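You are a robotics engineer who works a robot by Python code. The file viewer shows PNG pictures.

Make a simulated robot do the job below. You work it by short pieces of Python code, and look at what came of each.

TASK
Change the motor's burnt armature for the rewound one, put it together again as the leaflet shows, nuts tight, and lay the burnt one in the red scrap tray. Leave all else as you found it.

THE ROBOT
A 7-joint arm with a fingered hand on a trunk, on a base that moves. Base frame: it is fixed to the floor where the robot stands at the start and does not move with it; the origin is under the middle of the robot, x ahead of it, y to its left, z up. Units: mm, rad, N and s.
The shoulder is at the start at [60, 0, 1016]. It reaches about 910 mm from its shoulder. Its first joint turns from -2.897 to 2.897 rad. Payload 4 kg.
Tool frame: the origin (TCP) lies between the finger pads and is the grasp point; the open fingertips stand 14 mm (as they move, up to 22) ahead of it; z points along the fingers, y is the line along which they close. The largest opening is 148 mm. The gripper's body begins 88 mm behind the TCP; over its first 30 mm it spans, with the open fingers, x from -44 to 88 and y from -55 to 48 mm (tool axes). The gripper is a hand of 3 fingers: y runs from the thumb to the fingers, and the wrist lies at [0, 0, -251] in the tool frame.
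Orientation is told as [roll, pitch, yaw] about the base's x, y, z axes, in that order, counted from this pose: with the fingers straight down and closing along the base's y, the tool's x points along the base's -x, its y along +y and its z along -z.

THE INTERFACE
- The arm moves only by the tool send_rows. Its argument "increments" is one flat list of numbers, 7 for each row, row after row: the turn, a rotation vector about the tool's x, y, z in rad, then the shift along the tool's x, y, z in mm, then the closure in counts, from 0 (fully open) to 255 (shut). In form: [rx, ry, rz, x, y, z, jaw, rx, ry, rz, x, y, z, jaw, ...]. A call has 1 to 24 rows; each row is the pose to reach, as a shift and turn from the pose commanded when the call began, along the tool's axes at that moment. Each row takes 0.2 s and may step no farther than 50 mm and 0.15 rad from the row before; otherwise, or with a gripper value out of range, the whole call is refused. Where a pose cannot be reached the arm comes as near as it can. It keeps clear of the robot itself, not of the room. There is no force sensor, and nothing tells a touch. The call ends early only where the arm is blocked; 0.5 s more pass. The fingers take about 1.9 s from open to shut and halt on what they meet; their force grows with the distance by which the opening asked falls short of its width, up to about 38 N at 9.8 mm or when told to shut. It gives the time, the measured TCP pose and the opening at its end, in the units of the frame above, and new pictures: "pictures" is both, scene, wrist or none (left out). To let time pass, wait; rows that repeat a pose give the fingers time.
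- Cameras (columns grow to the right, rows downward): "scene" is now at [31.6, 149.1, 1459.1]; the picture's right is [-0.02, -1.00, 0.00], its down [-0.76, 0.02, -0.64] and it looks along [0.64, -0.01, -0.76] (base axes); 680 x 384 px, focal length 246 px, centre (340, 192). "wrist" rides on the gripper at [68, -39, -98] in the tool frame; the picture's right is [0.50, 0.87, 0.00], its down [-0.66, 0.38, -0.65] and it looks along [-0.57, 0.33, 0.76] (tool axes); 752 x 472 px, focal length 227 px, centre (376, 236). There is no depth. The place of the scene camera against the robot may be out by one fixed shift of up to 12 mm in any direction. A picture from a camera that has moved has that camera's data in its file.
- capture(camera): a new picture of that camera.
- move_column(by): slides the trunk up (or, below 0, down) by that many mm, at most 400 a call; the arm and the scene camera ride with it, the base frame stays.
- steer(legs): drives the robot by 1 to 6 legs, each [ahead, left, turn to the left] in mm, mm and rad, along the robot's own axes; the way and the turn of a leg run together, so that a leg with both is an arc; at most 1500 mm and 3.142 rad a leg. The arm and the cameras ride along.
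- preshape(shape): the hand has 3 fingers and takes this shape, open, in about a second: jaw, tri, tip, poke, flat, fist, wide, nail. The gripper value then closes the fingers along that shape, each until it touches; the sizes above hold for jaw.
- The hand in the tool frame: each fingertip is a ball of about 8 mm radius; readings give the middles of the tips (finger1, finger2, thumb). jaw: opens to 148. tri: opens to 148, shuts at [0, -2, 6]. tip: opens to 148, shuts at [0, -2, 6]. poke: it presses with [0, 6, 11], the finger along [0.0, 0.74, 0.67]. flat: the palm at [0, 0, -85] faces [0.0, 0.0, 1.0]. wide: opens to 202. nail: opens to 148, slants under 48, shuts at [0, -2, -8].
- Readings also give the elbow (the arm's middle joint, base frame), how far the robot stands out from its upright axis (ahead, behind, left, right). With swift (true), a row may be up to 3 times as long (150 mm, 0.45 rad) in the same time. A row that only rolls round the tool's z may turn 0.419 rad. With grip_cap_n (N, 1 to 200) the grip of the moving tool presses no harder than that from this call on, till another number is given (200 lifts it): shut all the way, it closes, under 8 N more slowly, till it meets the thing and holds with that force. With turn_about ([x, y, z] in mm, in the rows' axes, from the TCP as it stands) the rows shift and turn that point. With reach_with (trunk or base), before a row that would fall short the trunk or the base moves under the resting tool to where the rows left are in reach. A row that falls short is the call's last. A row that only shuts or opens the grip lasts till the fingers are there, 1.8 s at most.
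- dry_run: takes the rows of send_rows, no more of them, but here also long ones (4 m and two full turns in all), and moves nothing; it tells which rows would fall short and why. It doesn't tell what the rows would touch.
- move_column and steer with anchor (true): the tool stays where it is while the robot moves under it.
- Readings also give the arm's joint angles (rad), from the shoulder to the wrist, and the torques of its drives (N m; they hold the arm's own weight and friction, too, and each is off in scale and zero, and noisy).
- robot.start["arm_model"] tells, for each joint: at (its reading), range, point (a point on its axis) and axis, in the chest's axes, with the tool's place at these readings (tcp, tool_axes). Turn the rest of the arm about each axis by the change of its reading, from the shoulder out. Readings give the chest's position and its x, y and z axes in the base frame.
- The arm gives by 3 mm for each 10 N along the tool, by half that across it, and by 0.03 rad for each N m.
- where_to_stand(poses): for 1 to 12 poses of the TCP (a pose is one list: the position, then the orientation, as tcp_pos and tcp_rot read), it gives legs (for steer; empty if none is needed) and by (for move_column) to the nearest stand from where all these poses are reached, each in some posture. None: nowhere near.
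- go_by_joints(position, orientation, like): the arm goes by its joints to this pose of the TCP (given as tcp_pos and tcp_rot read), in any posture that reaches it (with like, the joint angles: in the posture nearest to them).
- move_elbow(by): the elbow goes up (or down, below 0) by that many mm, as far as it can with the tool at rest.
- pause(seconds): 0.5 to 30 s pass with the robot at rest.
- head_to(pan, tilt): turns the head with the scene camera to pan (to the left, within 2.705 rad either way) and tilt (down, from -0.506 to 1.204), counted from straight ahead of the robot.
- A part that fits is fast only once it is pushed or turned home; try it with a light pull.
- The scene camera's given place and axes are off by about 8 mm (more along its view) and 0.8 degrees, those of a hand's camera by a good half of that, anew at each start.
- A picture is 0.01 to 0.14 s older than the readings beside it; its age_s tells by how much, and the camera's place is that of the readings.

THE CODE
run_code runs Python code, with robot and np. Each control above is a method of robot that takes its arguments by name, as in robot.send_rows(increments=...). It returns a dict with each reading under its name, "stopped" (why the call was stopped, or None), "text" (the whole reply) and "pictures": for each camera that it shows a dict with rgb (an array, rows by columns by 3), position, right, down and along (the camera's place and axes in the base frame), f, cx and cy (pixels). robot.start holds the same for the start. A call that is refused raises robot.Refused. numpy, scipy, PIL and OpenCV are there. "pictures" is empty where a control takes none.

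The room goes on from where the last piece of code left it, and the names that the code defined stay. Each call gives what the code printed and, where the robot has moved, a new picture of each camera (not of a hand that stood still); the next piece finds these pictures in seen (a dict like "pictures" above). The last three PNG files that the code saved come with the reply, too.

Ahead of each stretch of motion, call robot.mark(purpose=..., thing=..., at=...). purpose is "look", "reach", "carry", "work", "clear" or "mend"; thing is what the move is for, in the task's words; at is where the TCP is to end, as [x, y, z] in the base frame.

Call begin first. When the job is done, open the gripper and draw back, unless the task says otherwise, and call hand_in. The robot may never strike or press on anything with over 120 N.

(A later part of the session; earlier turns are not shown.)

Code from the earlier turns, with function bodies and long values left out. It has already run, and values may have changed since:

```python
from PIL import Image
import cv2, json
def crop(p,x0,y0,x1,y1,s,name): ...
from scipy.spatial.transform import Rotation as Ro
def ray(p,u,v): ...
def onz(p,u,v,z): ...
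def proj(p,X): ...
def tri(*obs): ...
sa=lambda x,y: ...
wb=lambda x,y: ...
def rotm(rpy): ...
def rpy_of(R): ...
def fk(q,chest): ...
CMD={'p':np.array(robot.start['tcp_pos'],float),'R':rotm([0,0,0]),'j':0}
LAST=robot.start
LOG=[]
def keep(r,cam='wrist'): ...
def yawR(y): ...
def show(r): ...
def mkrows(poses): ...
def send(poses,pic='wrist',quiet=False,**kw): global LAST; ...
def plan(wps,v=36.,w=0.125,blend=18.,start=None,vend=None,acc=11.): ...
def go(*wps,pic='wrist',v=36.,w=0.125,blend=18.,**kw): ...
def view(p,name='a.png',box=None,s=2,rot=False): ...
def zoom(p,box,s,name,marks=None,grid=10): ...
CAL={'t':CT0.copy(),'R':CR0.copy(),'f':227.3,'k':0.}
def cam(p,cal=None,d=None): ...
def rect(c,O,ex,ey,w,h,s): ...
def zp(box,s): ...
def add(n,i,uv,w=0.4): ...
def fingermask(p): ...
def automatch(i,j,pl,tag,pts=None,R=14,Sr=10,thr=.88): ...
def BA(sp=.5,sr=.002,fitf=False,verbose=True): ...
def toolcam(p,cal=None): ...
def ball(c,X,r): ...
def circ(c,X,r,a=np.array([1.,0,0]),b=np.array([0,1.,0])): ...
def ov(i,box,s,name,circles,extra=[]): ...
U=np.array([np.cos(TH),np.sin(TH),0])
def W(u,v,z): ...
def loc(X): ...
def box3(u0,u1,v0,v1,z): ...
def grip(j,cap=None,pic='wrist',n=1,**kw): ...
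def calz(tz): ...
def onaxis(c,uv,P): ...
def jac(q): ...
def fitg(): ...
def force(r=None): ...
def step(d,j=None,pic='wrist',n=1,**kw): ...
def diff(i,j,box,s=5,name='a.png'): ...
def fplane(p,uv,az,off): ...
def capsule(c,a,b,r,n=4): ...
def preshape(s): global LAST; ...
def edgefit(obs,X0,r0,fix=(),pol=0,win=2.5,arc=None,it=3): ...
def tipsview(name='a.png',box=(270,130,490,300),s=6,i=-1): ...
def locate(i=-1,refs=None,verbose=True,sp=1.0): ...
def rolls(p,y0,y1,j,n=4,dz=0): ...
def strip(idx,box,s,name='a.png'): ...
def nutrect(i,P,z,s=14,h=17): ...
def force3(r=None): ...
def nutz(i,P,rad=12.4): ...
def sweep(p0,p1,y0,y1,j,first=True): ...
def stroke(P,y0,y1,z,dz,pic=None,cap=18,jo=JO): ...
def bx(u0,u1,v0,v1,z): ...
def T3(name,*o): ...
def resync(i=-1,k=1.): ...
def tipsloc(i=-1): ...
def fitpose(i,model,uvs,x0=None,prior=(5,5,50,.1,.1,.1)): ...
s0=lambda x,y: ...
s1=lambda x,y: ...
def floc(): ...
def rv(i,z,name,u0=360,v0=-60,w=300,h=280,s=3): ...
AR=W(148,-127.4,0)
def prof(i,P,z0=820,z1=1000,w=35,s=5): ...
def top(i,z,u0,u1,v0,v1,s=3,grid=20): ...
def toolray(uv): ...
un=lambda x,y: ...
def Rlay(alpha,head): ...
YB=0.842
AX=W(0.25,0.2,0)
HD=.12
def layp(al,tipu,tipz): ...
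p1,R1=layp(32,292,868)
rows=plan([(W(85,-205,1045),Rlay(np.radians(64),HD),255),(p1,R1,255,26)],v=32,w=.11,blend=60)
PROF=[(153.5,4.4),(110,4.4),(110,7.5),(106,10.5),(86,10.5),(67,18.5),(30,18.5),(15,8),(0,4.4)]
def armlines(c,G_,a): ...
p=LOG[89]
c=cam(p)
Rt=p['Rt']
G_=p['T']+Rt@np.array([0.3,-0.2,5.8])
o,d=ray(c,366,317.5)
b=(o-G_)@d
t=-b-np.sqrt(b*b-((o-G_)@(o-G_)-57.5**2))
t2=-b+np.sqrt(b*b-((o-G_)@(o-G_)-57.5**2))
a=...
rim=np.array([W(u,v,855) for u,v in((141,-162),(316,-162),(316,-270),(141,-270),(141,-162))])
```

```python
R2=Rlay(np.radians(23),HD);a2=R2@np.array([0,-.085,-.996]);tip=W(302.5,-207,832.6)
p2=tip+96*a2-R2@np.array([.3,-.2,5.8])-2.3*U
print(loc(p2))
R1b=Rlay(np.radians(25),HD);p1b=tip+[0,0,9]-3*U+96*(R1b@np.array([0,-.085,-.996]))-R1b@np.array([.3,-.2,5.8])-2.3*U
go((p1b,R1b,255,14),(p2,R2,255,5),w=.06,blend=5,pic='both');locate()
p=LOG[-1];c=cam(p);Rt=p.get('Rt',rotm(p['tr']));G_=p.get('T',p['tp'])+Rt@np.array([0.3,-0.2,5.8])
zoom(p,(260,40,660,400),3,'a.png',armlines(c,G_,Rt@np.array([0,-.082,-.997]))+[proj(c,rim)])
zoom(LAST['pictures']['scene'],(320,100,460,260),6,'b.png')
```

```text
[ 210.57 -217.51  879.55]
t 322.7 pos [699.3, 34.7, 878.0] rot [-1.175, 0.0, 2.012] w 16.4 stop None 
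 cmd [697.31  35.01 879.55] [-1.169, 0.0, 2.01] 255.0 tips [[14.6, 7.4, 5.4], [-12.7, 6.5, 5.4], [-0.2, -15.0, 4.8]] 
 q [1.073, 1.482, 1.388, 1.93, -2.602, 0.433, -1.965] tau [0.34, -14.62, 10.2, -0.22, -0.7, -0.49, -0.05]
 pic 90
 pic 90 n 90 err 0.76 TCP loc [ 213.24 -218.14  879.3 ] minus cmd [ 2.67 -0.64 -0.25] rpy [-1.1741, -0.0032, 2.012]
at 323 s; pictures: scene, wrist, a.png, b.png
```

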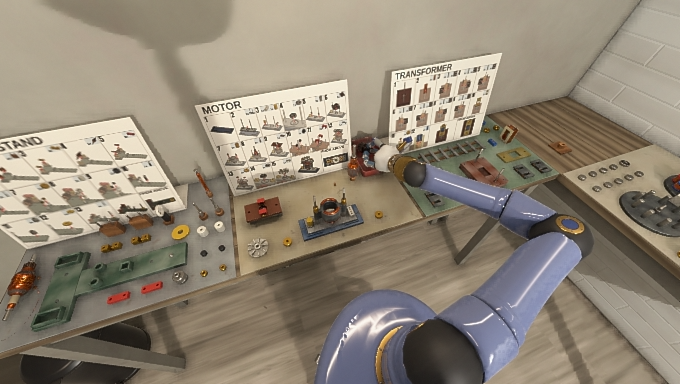

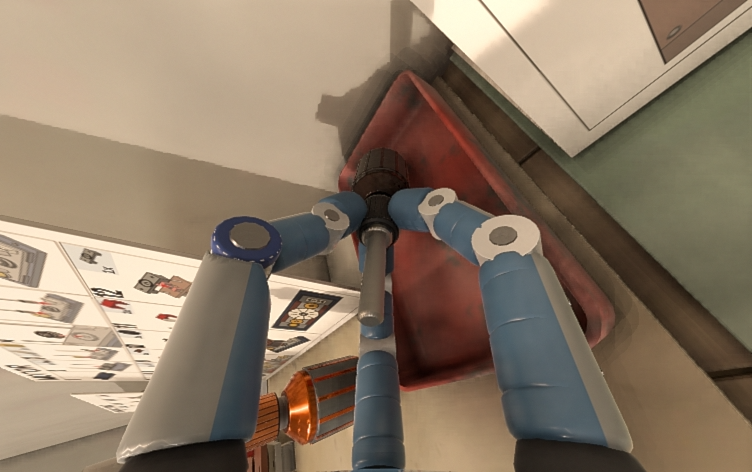

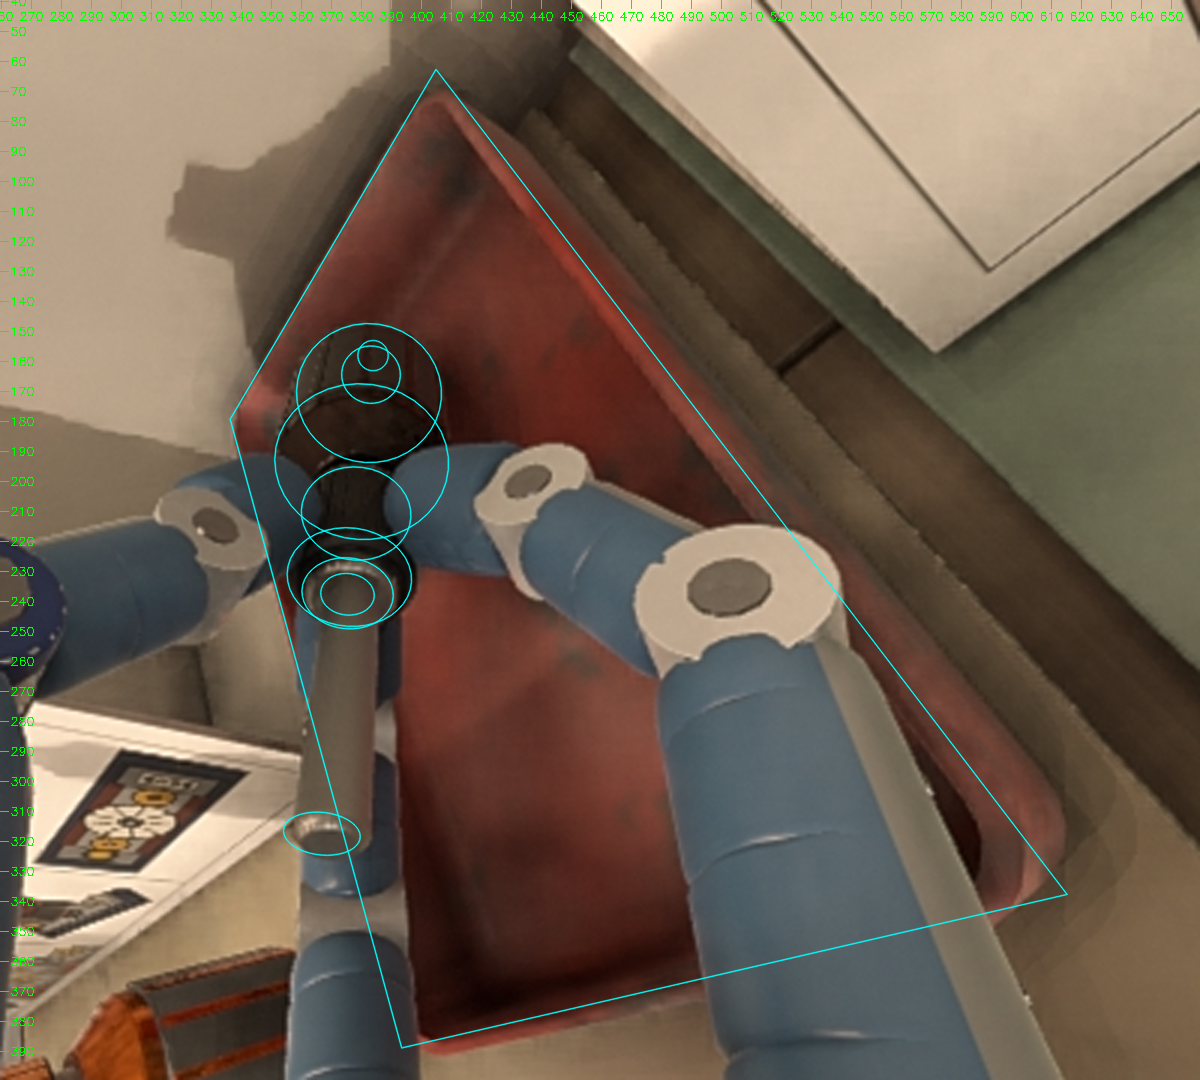

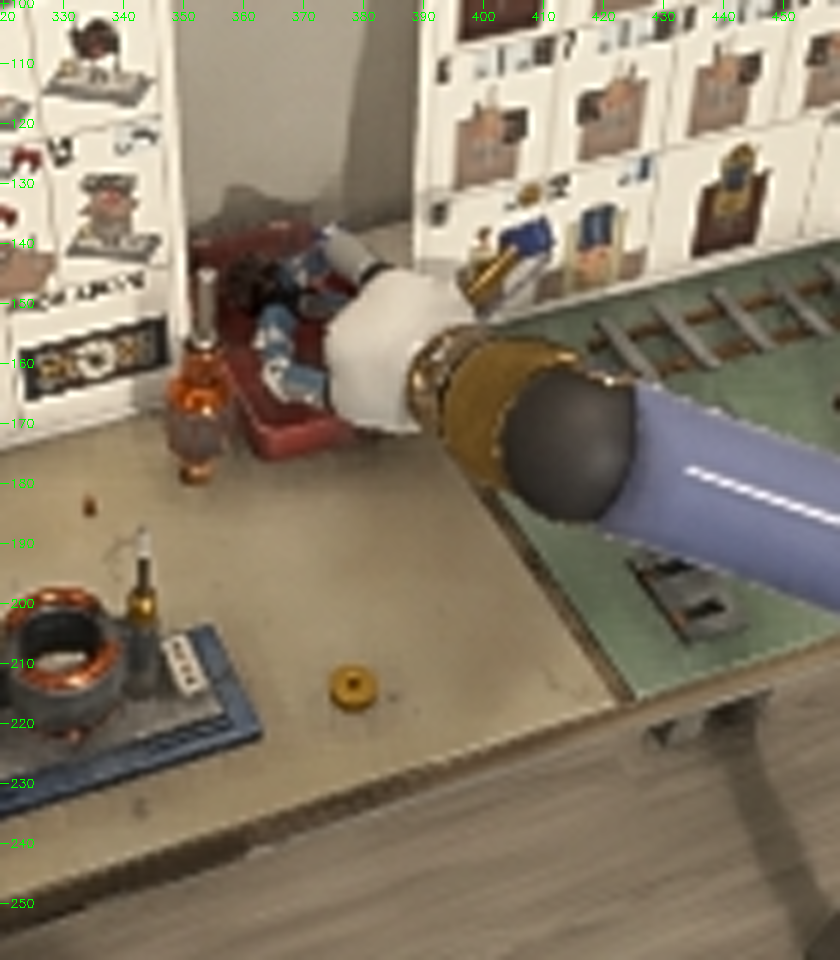

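```python
robot.mark(purpose='clear',thing='burnt armature',at=list(CMD['p']))
send([(CMD['p'],CMD['R'],j) for j in (222,210,198,186,178)],pic='both')
Image.fromarray(cv2.resize(LOG[-1]['rgb'][::-1,::-1].copy(),None,fx=2,fy=2,interpolation=cv2.INTER_CUBIC)).save('a.png')
```

```text
t 325.0 pos [698.7, 35.0, 878.3] rot [-1.166, -0.005, 2.011] w 44.8 stop None 
 cmd [697.31  35.01 879.55] [-1.169, 0.0, 2.01] 178 tips [[26.6, 15.1, 6.5], [-26.4, 15.0, 6.1], [0.2, -30.3, 6.8]] 
 q [1.068, 1.471, 1.384, 1.929, -2.588, 0.431, -1.963] tau [0.0, -13.74, 8.37, -0.47, -0.43, -0.33, -0.03]
 pic 91
at 325 s; pictures: scene, wrist, a.png
```

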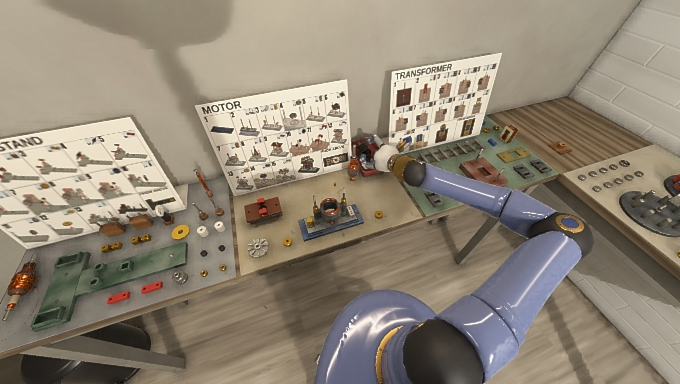

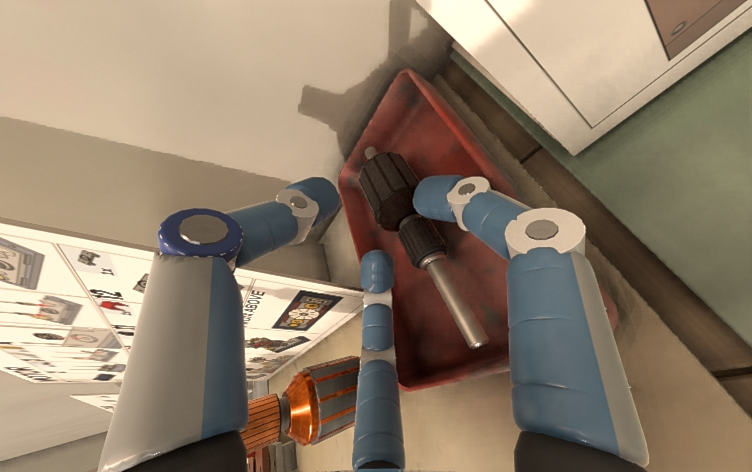

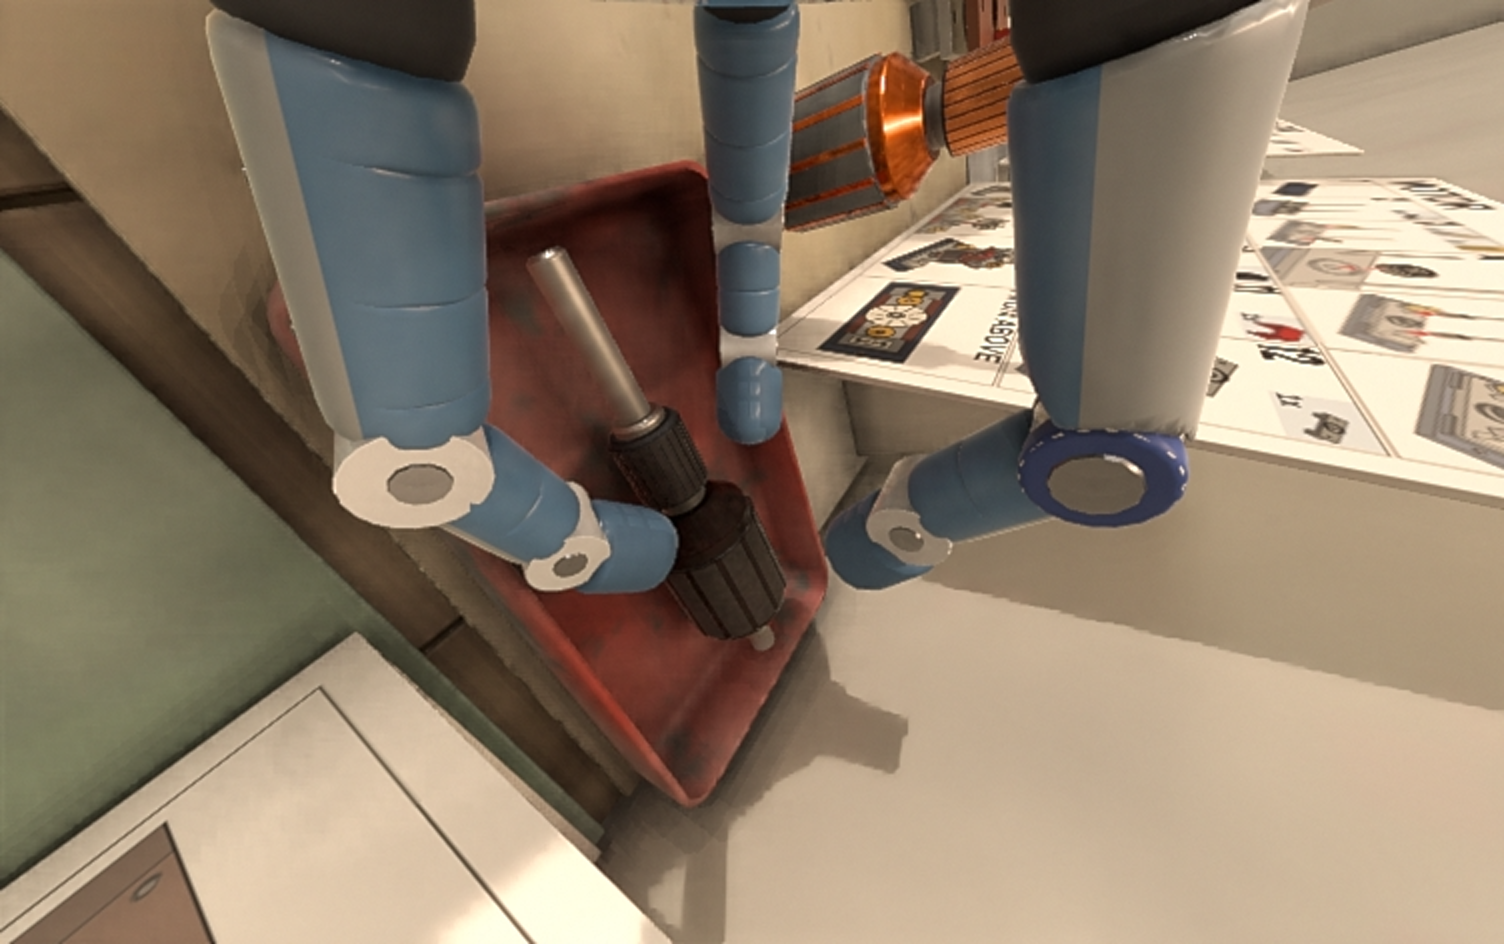

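```python
robot.mark(purpose='reach',thing='rewound armature',at=list(AR+[0,0,928]))
rows=plan([(W(190,-222,950),Rlay(np.radians(33),HD),178,28),(W(148,-212,1030),Rlay(np.radians(62),-.12)@Ro.from_rotvec([0,0,.25]).as_matrix(),178),(AR+[0,0,1030],YB,178),(AR+[0,0,985],YB,178,20)],blend=35)
print(len(rows))
for p,R,j in rows:
    camp=p+R@np.array([68,-39,-98]);print(np.round(loc(p)),np.round(loc(p+R@[-48,28,-45])),np.round(loc(p+R@[0,-56,-45])),np.round(loc(camp)))
d=robot.dry_run(increments=mkrows(rows[-24:]));print(d['text'])
```

```text
20
[ 209. -218.  886.] [ 151. -177.  879.] [ 190. -220.  956.] [ 144. -294.  962.]
[ 204. -219.  903.] [ 146. -178.  898.] [ 188. -221.  973.] [ 142. -295.  981.]
[ 197. -220.  927.] [ 138. -179.  925.] [ 185. -222.  998.] [ 140. -296. 1010.]
[ 190. -221.  948.] [ 132. -179.  950.] [ 183. -222. 1019.] [ 138. -296. 1034.]
[ 182. -220.  965.] [ 128. -175.  972.] [ 182. -223. 1037.] [ 132. -294. 1053.]
[ 175. -218.  979.] [ 125. -169.  993.] [ 180. -224. 1050.] [ 127. -291. 1070.]
[ 167. -217.  993.] [ 123. -164. 1013.] [ 179. -225. 1064.] [ 123. -289. 1086.]
[ 160. -215. 1007.] [ 121. -160. 1032.] [ 177. -226. 1076.] [ 118. -287. 1101.]
[ 153. -213. 1021.] [ 121. -156. 1051.] [ 175. -227. 1088.] [ 114. -284. 1116.]
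[ 149. -206. 1029.] [ 124. -148. 1063.] [ 175. -225. 1093.] [ 112. -278. 1125.]
[ 148. -195. 1030.] [ 131. -136. 1067.] [ 176. -218. 1092.] [ 111. -266. 1127.]
[ 148. -183. 1030.] [ 139. -124. 1070.] [ 177. -211. 1089.] [ 110. -253. 1127.]
[ 148. -171. 1030.] [ 147. -113. 1072.] [ 178. -203. 1086.] [ 110. -240. 1127.]
[ 148. -158. 1030.] [ 156. -102. 1074.] [ 178. -196. 1083.] [ 109. -228. 1127.]
[ 148. -146. 1030.] [ 164.  -92. 1075.] [ 178. -188. 1080.] [ 109. -215. 1127.]
[ 148. -135. 1030.] [ 171.  -84. 1075.] [ 177. -181. 1077.] [ 109. -203. 1128.]
[ 148. -129. 1023.] [ 176.  -80. 1068.] [ 176. -177. 1068.] [ 109. -196. 1121.]
[ 148. -127. 1008.] [ 176.  -79. 1053.] [ 176. -176. 1053.] [ 109. -195. 1106.]
[ 148. -127.  992.] [ 176.  -79. 1037.] [ 176. -176. 1037.] [ 109. -195. 1090.]
[ 148. -127.  985.] [ 176.  -79. 1030.] [ 176. -176. 1030.] [ 109. -195. 1083.]
every row is in reach
fingertips at the last pose, as now bent (base frame): [[582.0, 92.0, 978.0], [616.0, 131.0, 978.0], [632.0, 81.0, 978.0]]
at 325 s; pictures: scene, wrist
```

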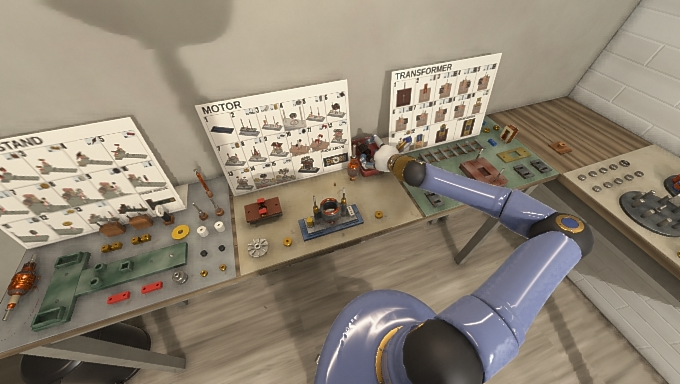

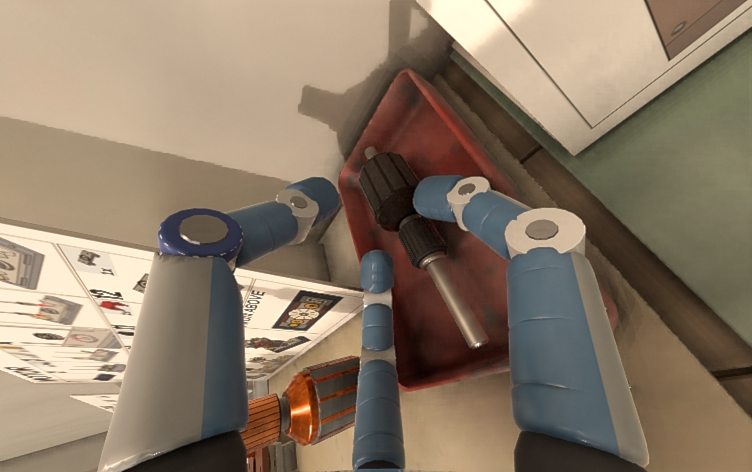

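```python
rows=plan([(W(190,-222,950),Rlay(np.radians(33),HD),178,28),(W(148,-212,1030),Rlay(np.radians(62),-.12)@Ro.from_rotvec([0,0,.25]).as_matrix(),178),(AR+[0,0,1030],YB,178),(AR+[0,0,928],YB,180,20)],blend=35)
print(len(rows))
send(rows,pic='both');locate();print(floc(),LAST['elbow'])
ov(-1,(316,140,436,340),6,'a.png',[(AR+[0,0,979.5],4.4),(AR+[0,0,932],10.5),(AR+[0,0,912],10.5),(AR+[0,0,936],7.5),(AR+[0,0,893],18.5),(AR+[0,0,856],18.5)])
```

```text
23
t 330.0 pos [610.3, 100.7, 926.9] rot [-0.001, -0.002, 0.847] w 44.3 stop None 
 cmd [609.64 100.95 928.  ] [0.0, 0.0, 0.842] 180.0 tips [[26.6, 15.1, 6.5], [-26.4, 15.0, 6.1], [0.2, -30.3, 6.8]] 
 q [0.363, 0.93, 1.075, 1.227, -0.796, 1.408, -1.787] tau [0.2, -16.06, 5.11, -4.58, -0.09, -0.03, 0.03]
 pic 92
 pic 92 n 281 err 0.61 TCP loc [ 148.36 -127.16  926.49] minus cmd [ 0.36  0.24 -1.51] rpy [-0.0005, -0.0043, 0.8483]
[-0.1  0.3 -0.2] [336.7, -70.8, 1202.5]
at 330 s; pictures: scene, wrist, a.png
```

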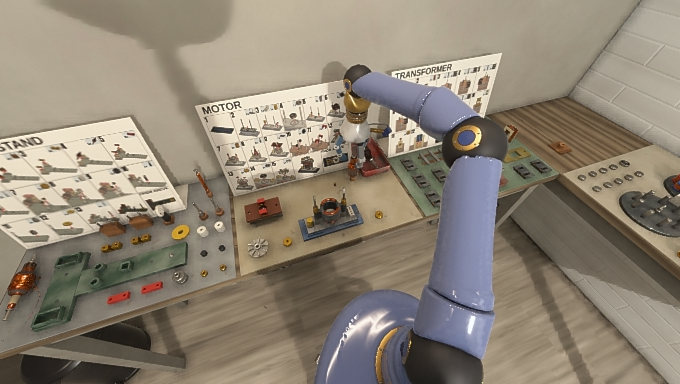

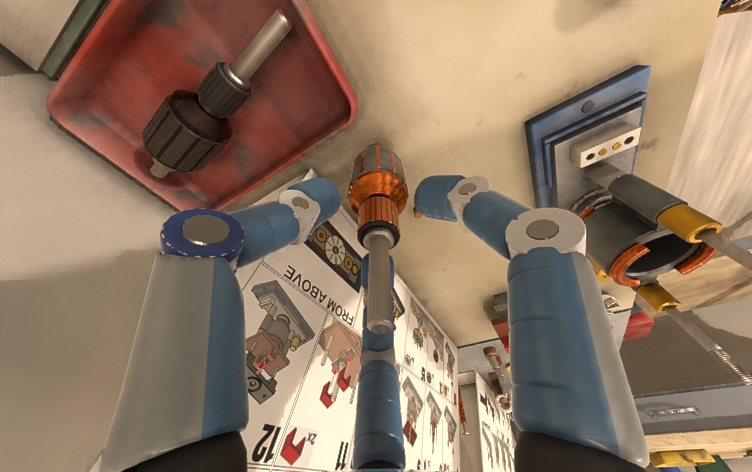

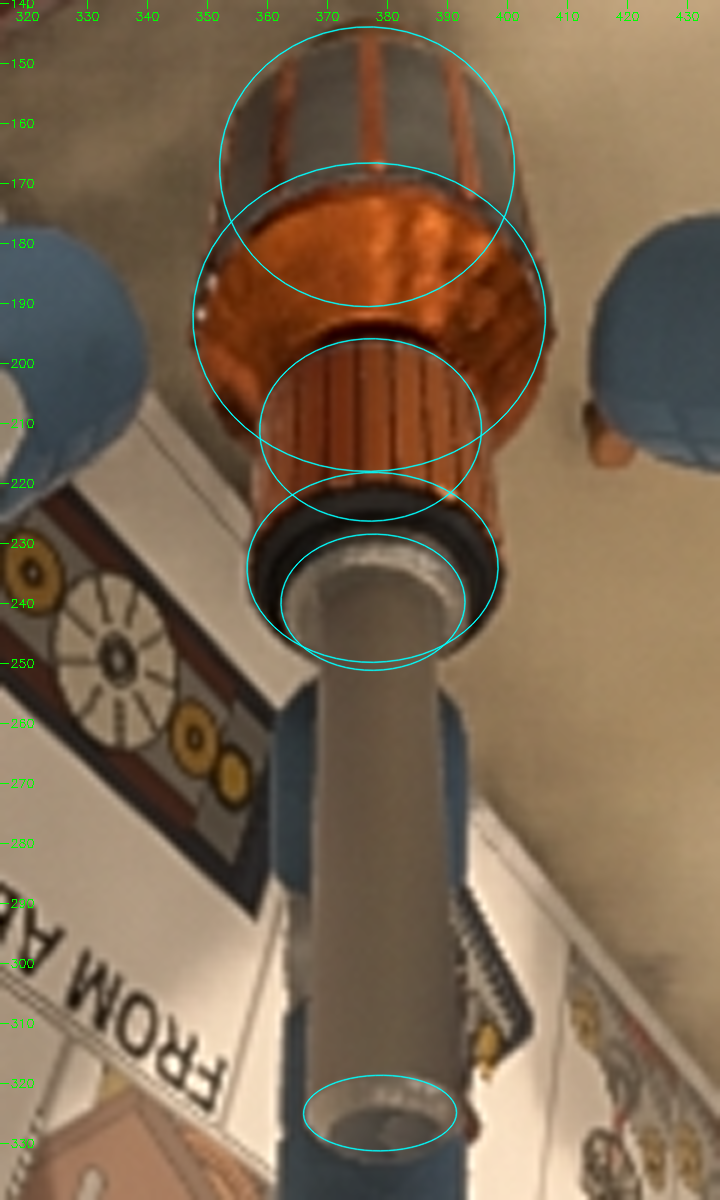

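```python
robot.mark(purpose='carry',thing='rewound armature',at=list(AX+[0,0,944]))
r=grip(255,cap=24,pic=None);print(floc())
p=CMD['p'].copy()
send([(p+[0,0,d],CMD['R'],255) for d in (1.5,5,11,19,29,40)],pic='both');locate();print(floc())
zoom(LAST['pictures']['scene'],(320,100,460,260),6,'b.png')
zoom(LOG[-1],(316,100,436,340),5,'a.png')
```

```text
t 332.6 pos [610.1, 101.2, 927.2] rot [-0.001, -0.002, 0.847] w 19.4 stop None 
 cmd [609.64 100.95 928.  ] [0.0, 0.0, 0.842] 255 tips [[14.4, 8.2, 4.6], [-11.8, 7.4, 4.7], [-0.4, -14.9, 4.6]] 
 q [0.363, 0.93, 1.075, 1.23, -0.794, 1.408, -1.787] tau [0.3, -17.98, 6.13, -6.02, 0.05, 0.03, 0.03]
[ 0.1  0.3 -4.9]
t 334.8 pos [610.4, 100.1, 965.8] rot [-0.001, -0.002, 0.847] w 19.3 stop None 
 cmd [609.64 100.95 968.  ] [0.0, 0.0, 0.842] 255 tips [[14.4, 8.2, 4.6], [-11.8, 7.4, 4.7], [-0.4, -14.9, 4.6]] 
 q [0.346, 0.888, 1.089, 1.15, -0.759, 1.496, -1.82] tau [0.31, -17.98, 5.74, -5.89, -0.05, -0.05, 0.03]
 pic 93
 pic 93 n 225 err 0.54 TCP loc [ 147.91 -127.25  967.01] minus cmd [-0.09  0.15 -0.99] rpy [0.0001, -0.0031, 0.8493]
[-0.1  0.3 -4.6]
at 335 s; pictures: scene, wrist, b.png, a.png
```

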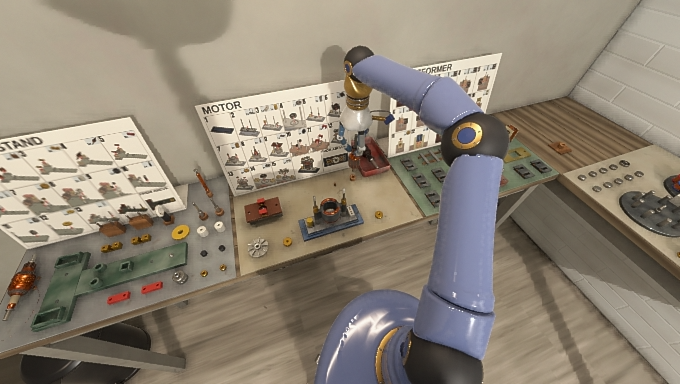

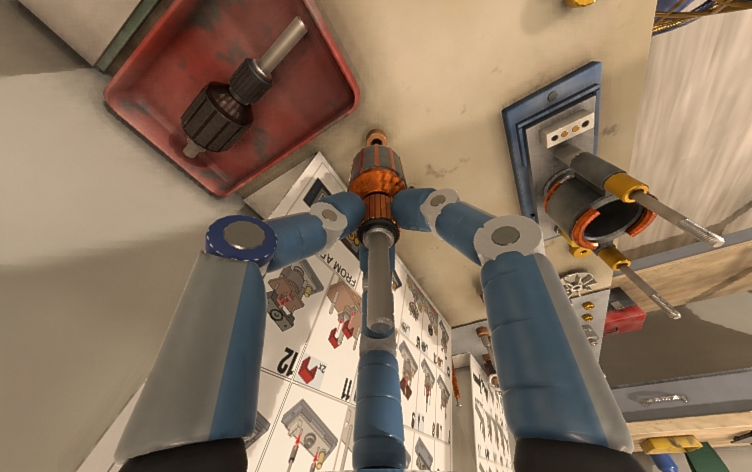

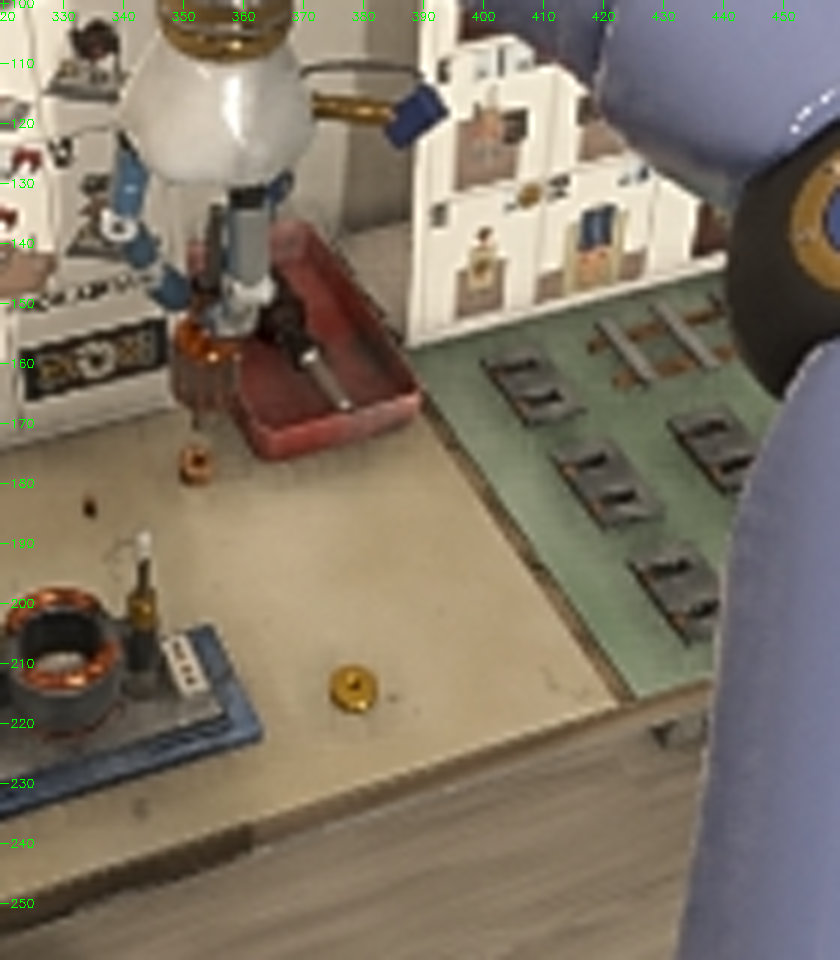

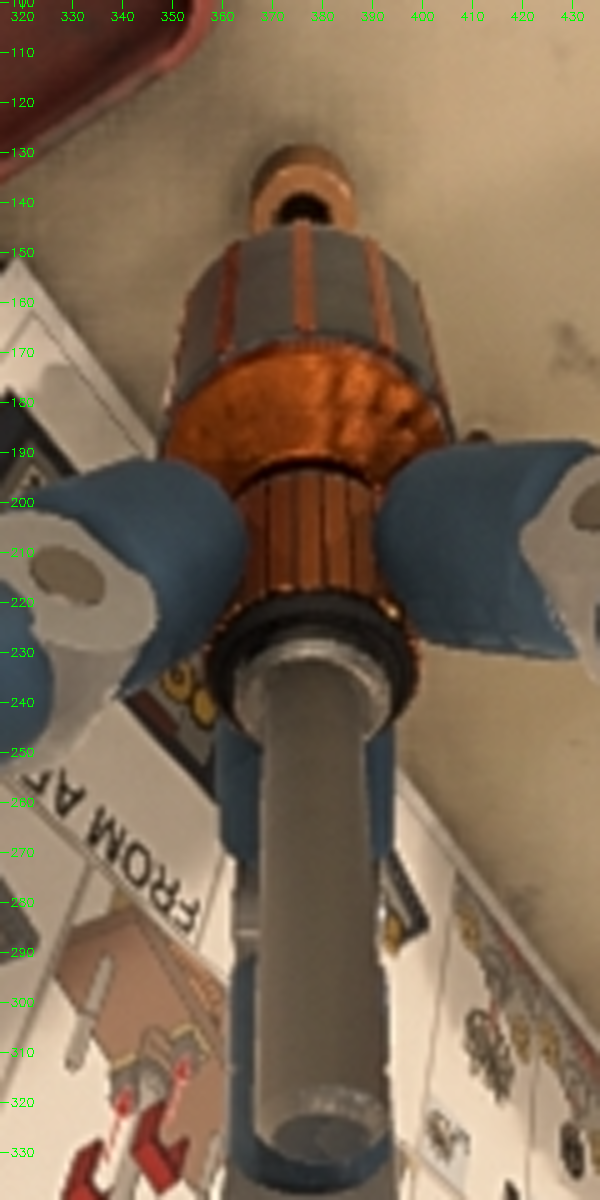

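```python
def patch(i,j,box):
    x0,y0,x1,y1=box
    f=lambda k:cv2.GaussianBlur(np.log(LOG[k]['rgb'].astype(np.float32).mean(2)+10),(0,0),.6)
    a=cv2.resize(f(i)[y0:y1,x0:x1],None,fx=8,fy=8,interpolation=cv2.INTER_CUBIC);b=cv2.resize(f(j)[y0-6:y1+6,x0-6:x1+6],None,fx=8,fy=8,interpolation=cv2.INTER_CUBIC)
    cc=cv2.matchTemplate(b,a,cv2.TM_CCOEFF_NORMED);y,x=np.unravel_index(cc.argmax(),cc.shape);return (x-48)/8,(y-48)/8,round(float(cc.max()),2)
for b in((369,315,389,332),(364,217,392,238),(358,146,396,178),(368,188,388,204)): print(b,patch(92,93,b))
tc=dict(position=CAL['t'],right=CAL['R'][:,0],down=CAL['R'][:,1],along=CAL['R'][:,2],f=CAL['f'],cx=375.5,cy=235.5)
e=np.array([CAL['t'][0],CAL['t'][1],0]);e/=np.linalg.norm(e);t_=np.cross([0,0,1],e)
for s,r in((153.5,0),(107,9),(48,18.5),(86,10.5)):
    X=np.array([0,0,100.5-s])+e*r;print(s,proj(tc,X),'d radial',proj(tc,X+e)-proj(tc,X),'d z',proj(tc,X+[0,0,1])-proj(tc,X),'d t',proj(tc,X+t_)-proj(tc,X))
Image.fromarray(np.hstack([cv2.resize(LOG[i]['rgb'][130:340,336:420],None,fx=5,fy=5,interpolation=cv2.INTER_CUBIC) for i in(86,87,92,93)])).save('a.png')
```

```text
(369, 315, 389, 332) (np.float64(-0.25), np.float64(-1.75), 0.95)
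(364, 217, 392, 238) (np.float64(-0.625), np.float64(-2.625), 0.89)
(358, 146, 396, 178) (np.float64(-0.5), np.float64(-1.875), 0.84)
(368, 188, 388, 204) (np.float64(-0.5), np.float64(-2.25), 0.96)
153.5 [378.59 325.44] d radial [-0.02 -1.45] d z [-0.04 -2.73] d t [ 2.89 -0.04]
107 [376.95 222.53] d radial [-0.03 -1.68] d z [-0.02 -1.28] d t [ 2.11 -0.03]
48 [375.86 154.68] d radial [-0.02 -1.54] d z [-0.01 -0.6 ] d t [ 1.55 -0.03]
86 [376.53 196.53] d radial [-0.03 -1.62] d z [-0.02 -0.97] d t [ 1.85 -0.03]
at 335 s; pictures: a.png
```

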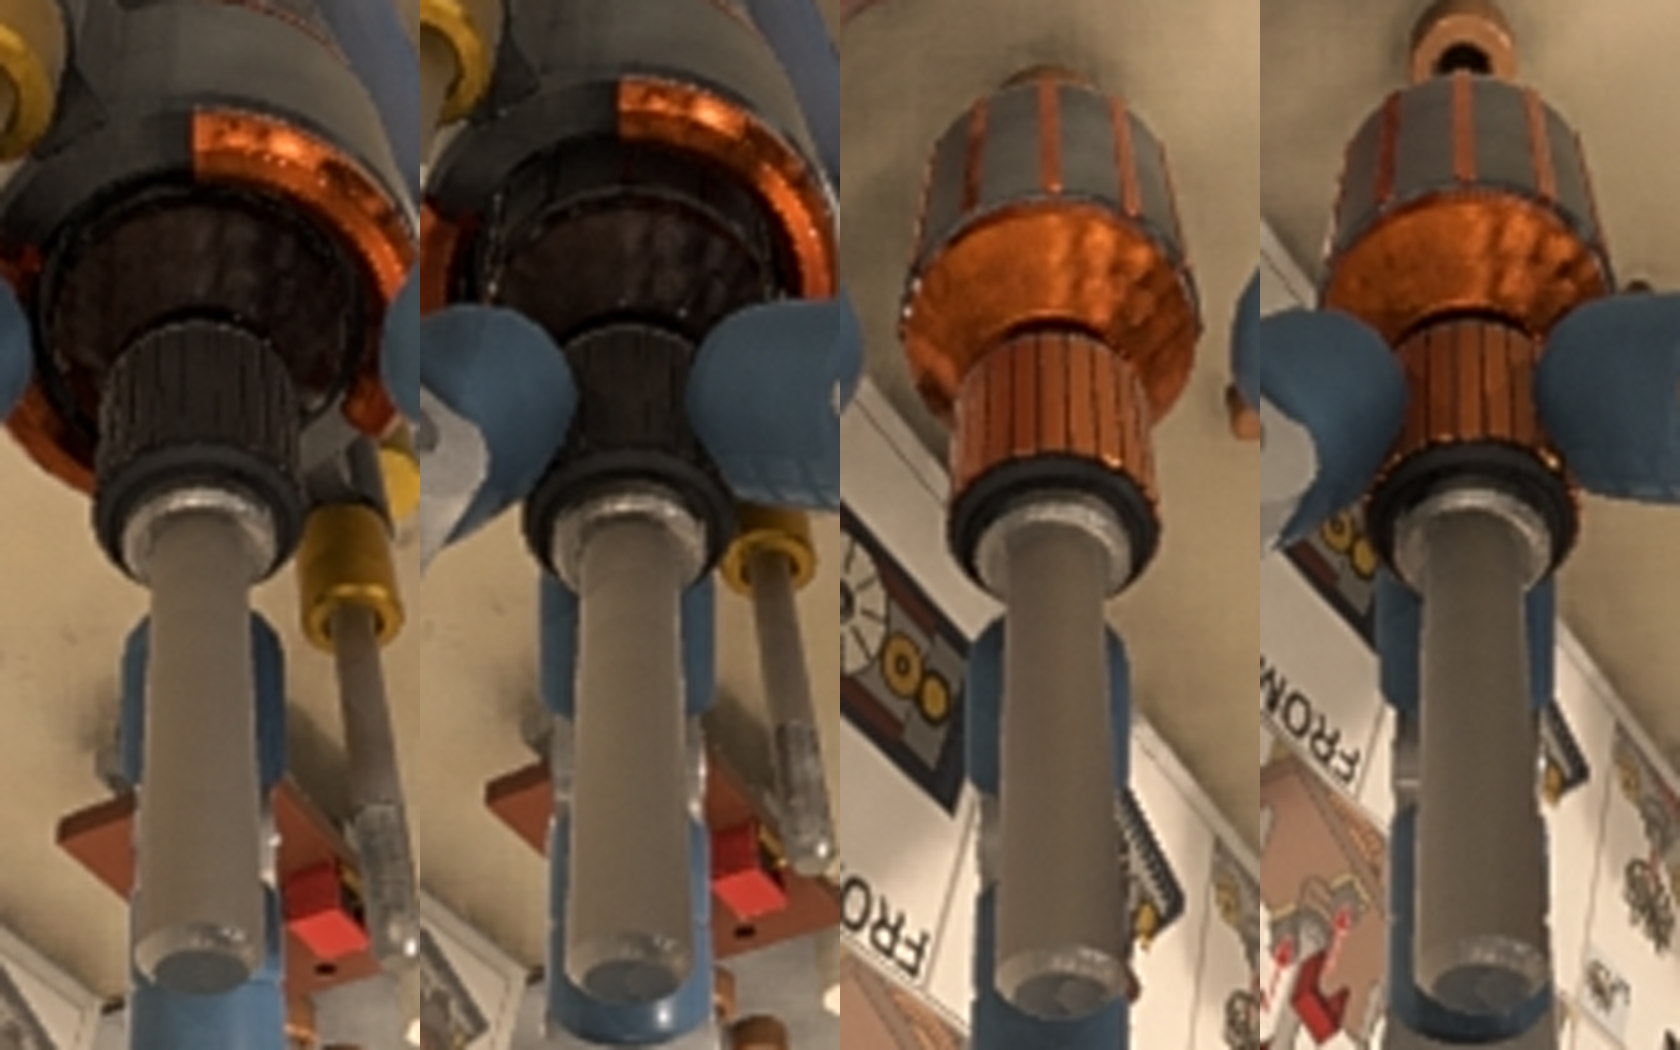

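```python
cs=[(AX+[0,0,909],20),(AX+[0,0,857],14.7),(AX+[0,0,857],4.6),(W(0.8,-41.2,930),7),(W(0.8,-41.2,976),2.5),(W(0,40.7,976),2.5)]
ov(93,(500,110,730,330),5,'a.png',cs)
ov(92,(520,110,752,390),4,'b.png',cs)
ov(88,(370,100,440,190),10,'c.png',cs)
```

```text
at 335 s; pictures: a.png, b.png, c.png
```

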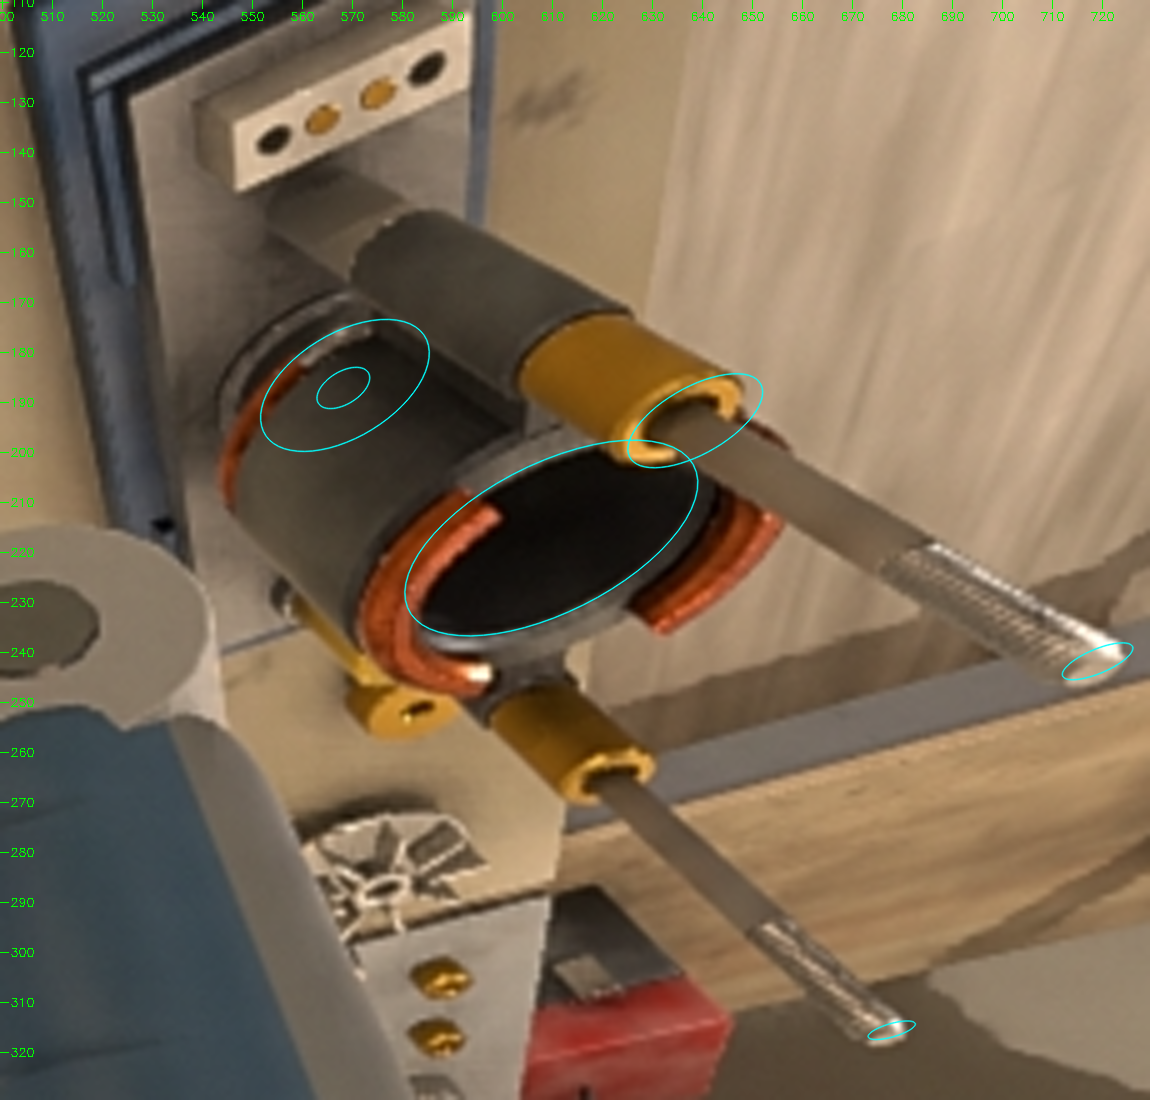

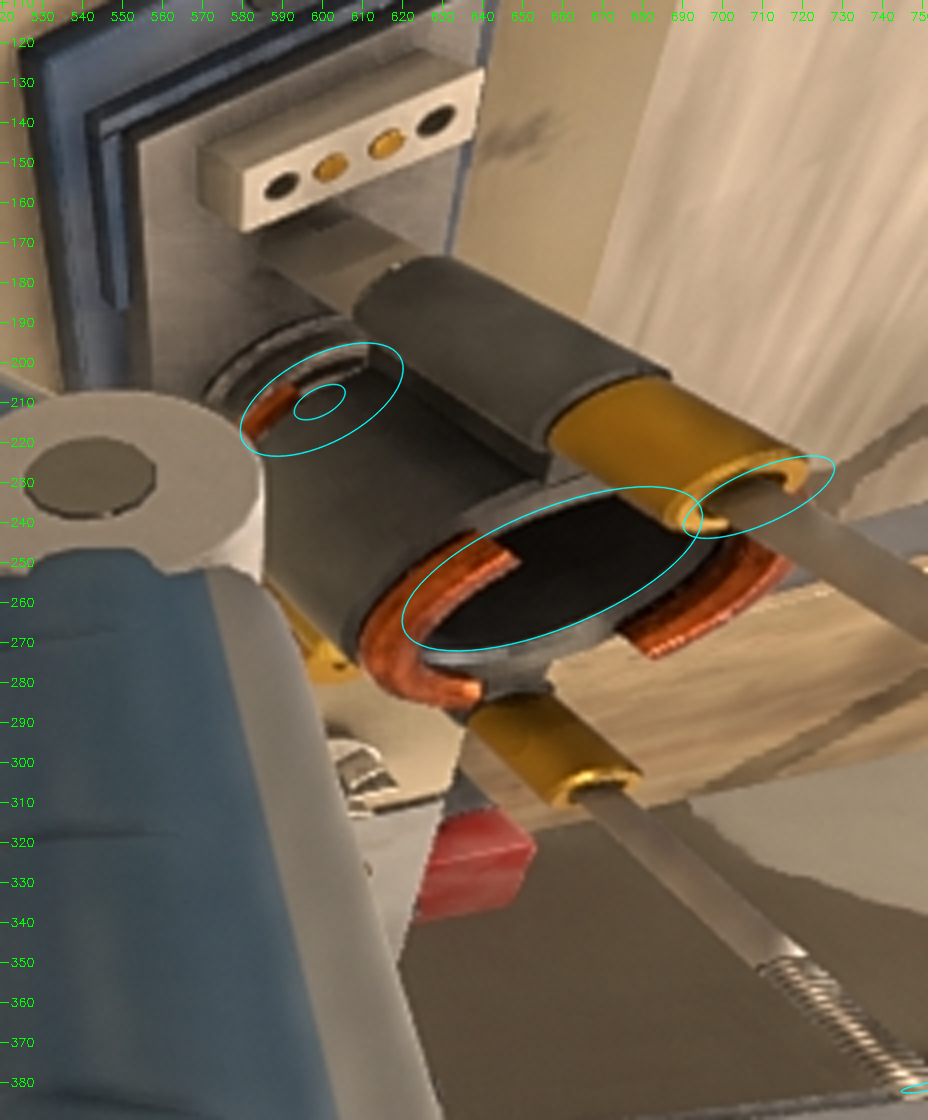

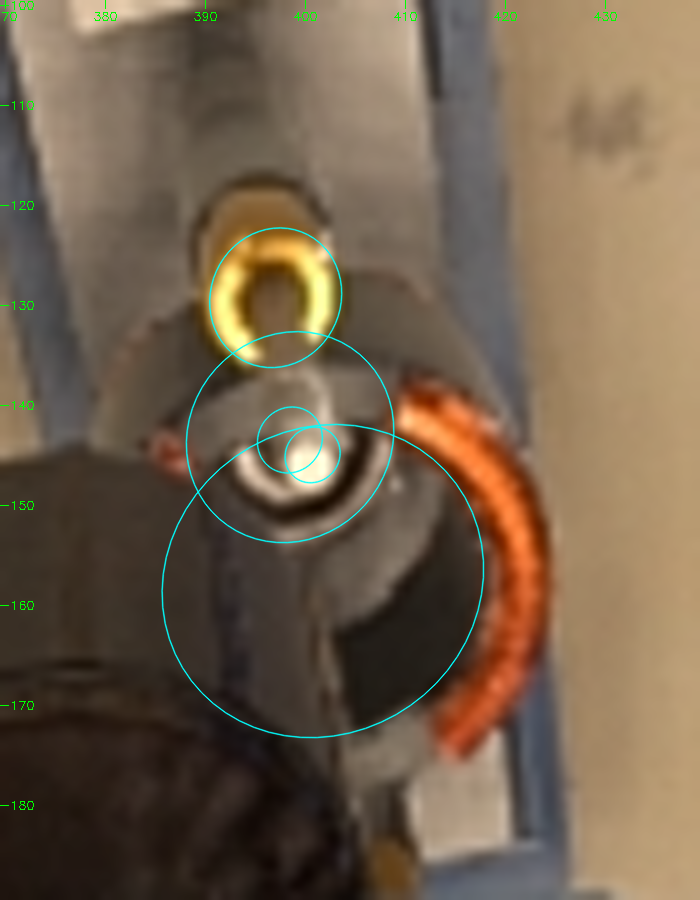

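```python
TA=W(1.1,1.15,0)
robot.mark(purpose='carry',thing='rewound armature',at=list(TA+[0,0,943]))
go((W(128,-100,1020),YB,255),(W(45,-10,1042),YB,255),(TA+[0,0,1038],YB,255,20),(TA+[0,0,992],YB,255,12),blend=22,v=30,pic='wrist')
locate();print(floc(),LAST['elbow'])
print([patch(93,-1,b) for b in((369,315,389,332),(364,217,392,238),(358,146,396,178))])
ov(-1,(300,70,450,200),7,'a.png',cs)
```

```text
t 338.2 pos [430.2, 176.9, 990.8] rot [0.003, -0.002, 0.848] w 18.9 stop None 
 cmd [429.83 176.95 992.  ] [0.0, 0.0, 0.842] 255.0 tips [[14.4, 8.2, 4.6], [-11.5, 6.9, 5.0], [-0.4, -14.9, 4.6]] 
 q [0.588, 0.503, 1.36, 1.798, -0.513, 1.271, -1.508] tau [0.68, -9.23, 4.59, -7.11, 0.0, 0.01, -0.06]
 pic 94
 pic 94 n 746 err 0.19 TCP loc [  0.61   1.36 991.13] minus cmd [-0.49  0.21 -0.87] rpy [0.0028, 0.0005, 0.8467]
[ 0.1  0.4 -5.7] [219.0, -63.0, 1309.0]
[(np.float64(-0.5), np.float64(-0.375), 0.92), (np.float64(0.0), np.float64(0.0), 0.91), (np.float64(0.25), np.float64(-0.125), 0.31)]
at 338 s; pictures: scene, wrist, a.png
```

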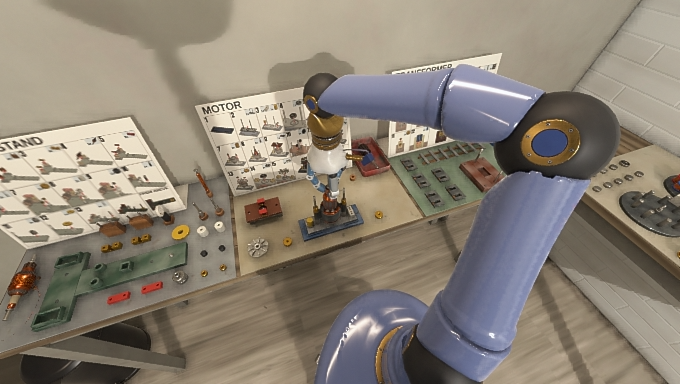

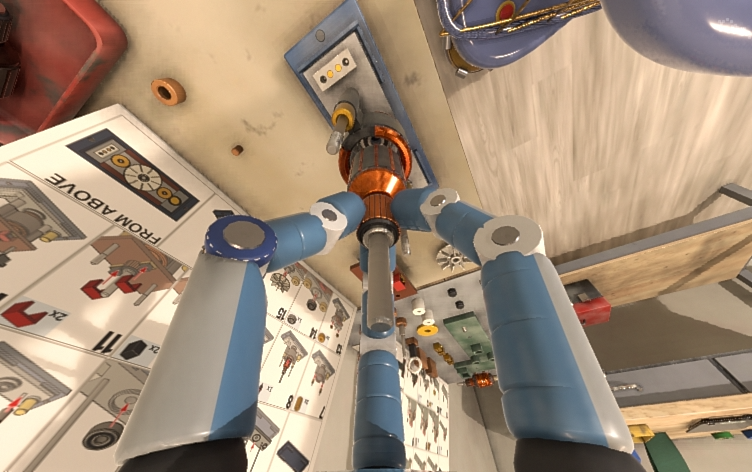

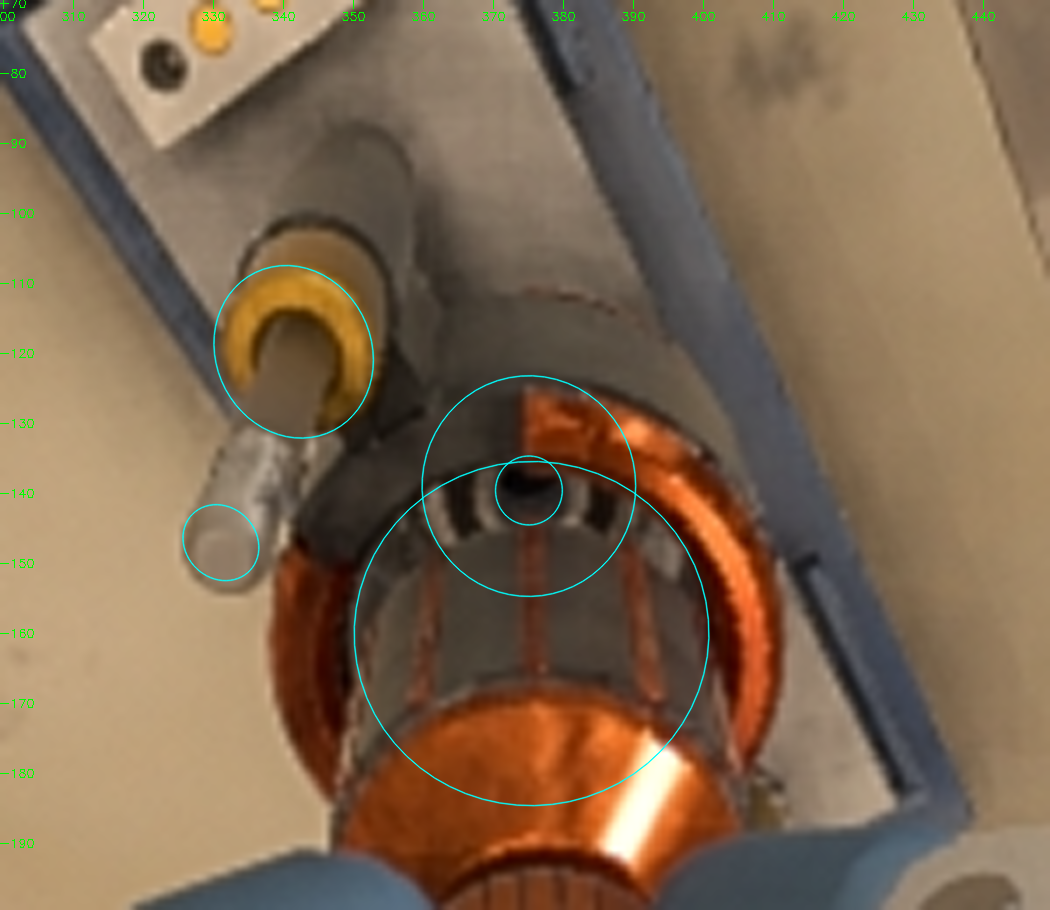

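```python
TA2=W(1.8,0.55,0)
go((TA2+[0,0,980],YB,255,8),(TA2+[0,0,962],YB,255,8),(TA2+[0,0,955],YB,255,2.5),blend=3)
locate();print(floc())
print([patch(94,-1,b) for b in((369,315,389,332),(364,217,392,238),(362,164,392,190))])
ov(-1,(300,100,450,230),7,'a.png',cs)
```

```text
t 339.9 pos [429.8, 175.1, 955.3] rot [0.003, -0.002, 0.848] w 18.2 stop None 
 cmd [430.68 176.6  955.  ] [0.0, 0.0, 0.842] 255.0 tips [[13.1, 6.8, 5.1], [-8.3, 5.9, 3.8], [-1.2, -13.9, 4.3]] 
 q [0.553, 0.539, 1.302, 1.866, -0.562, 1.182, -1.475] tau [0.6, -9.47, 4.4, -6.44, -0.07, 0.13, -0.03]
 pic 95
 pic 95 n 683 err 0.2 TCP loc [  1.62  -0.24 955.06] minus cmd [-0.18 -0.79  0.06] rpy [0.0027, 0.0002, 0.8474]
[ 0.3  0.9 -4.4]
[(np.float64(-2.25), np.float64(-2.5), 0.95), (np.float64(-0.75), np.float64(-1.375), 0.94), (np.float64(-3.125), np.float64(-4.5), 0.56)]
at 340 s; pictures: scene, wrist, a.png
```

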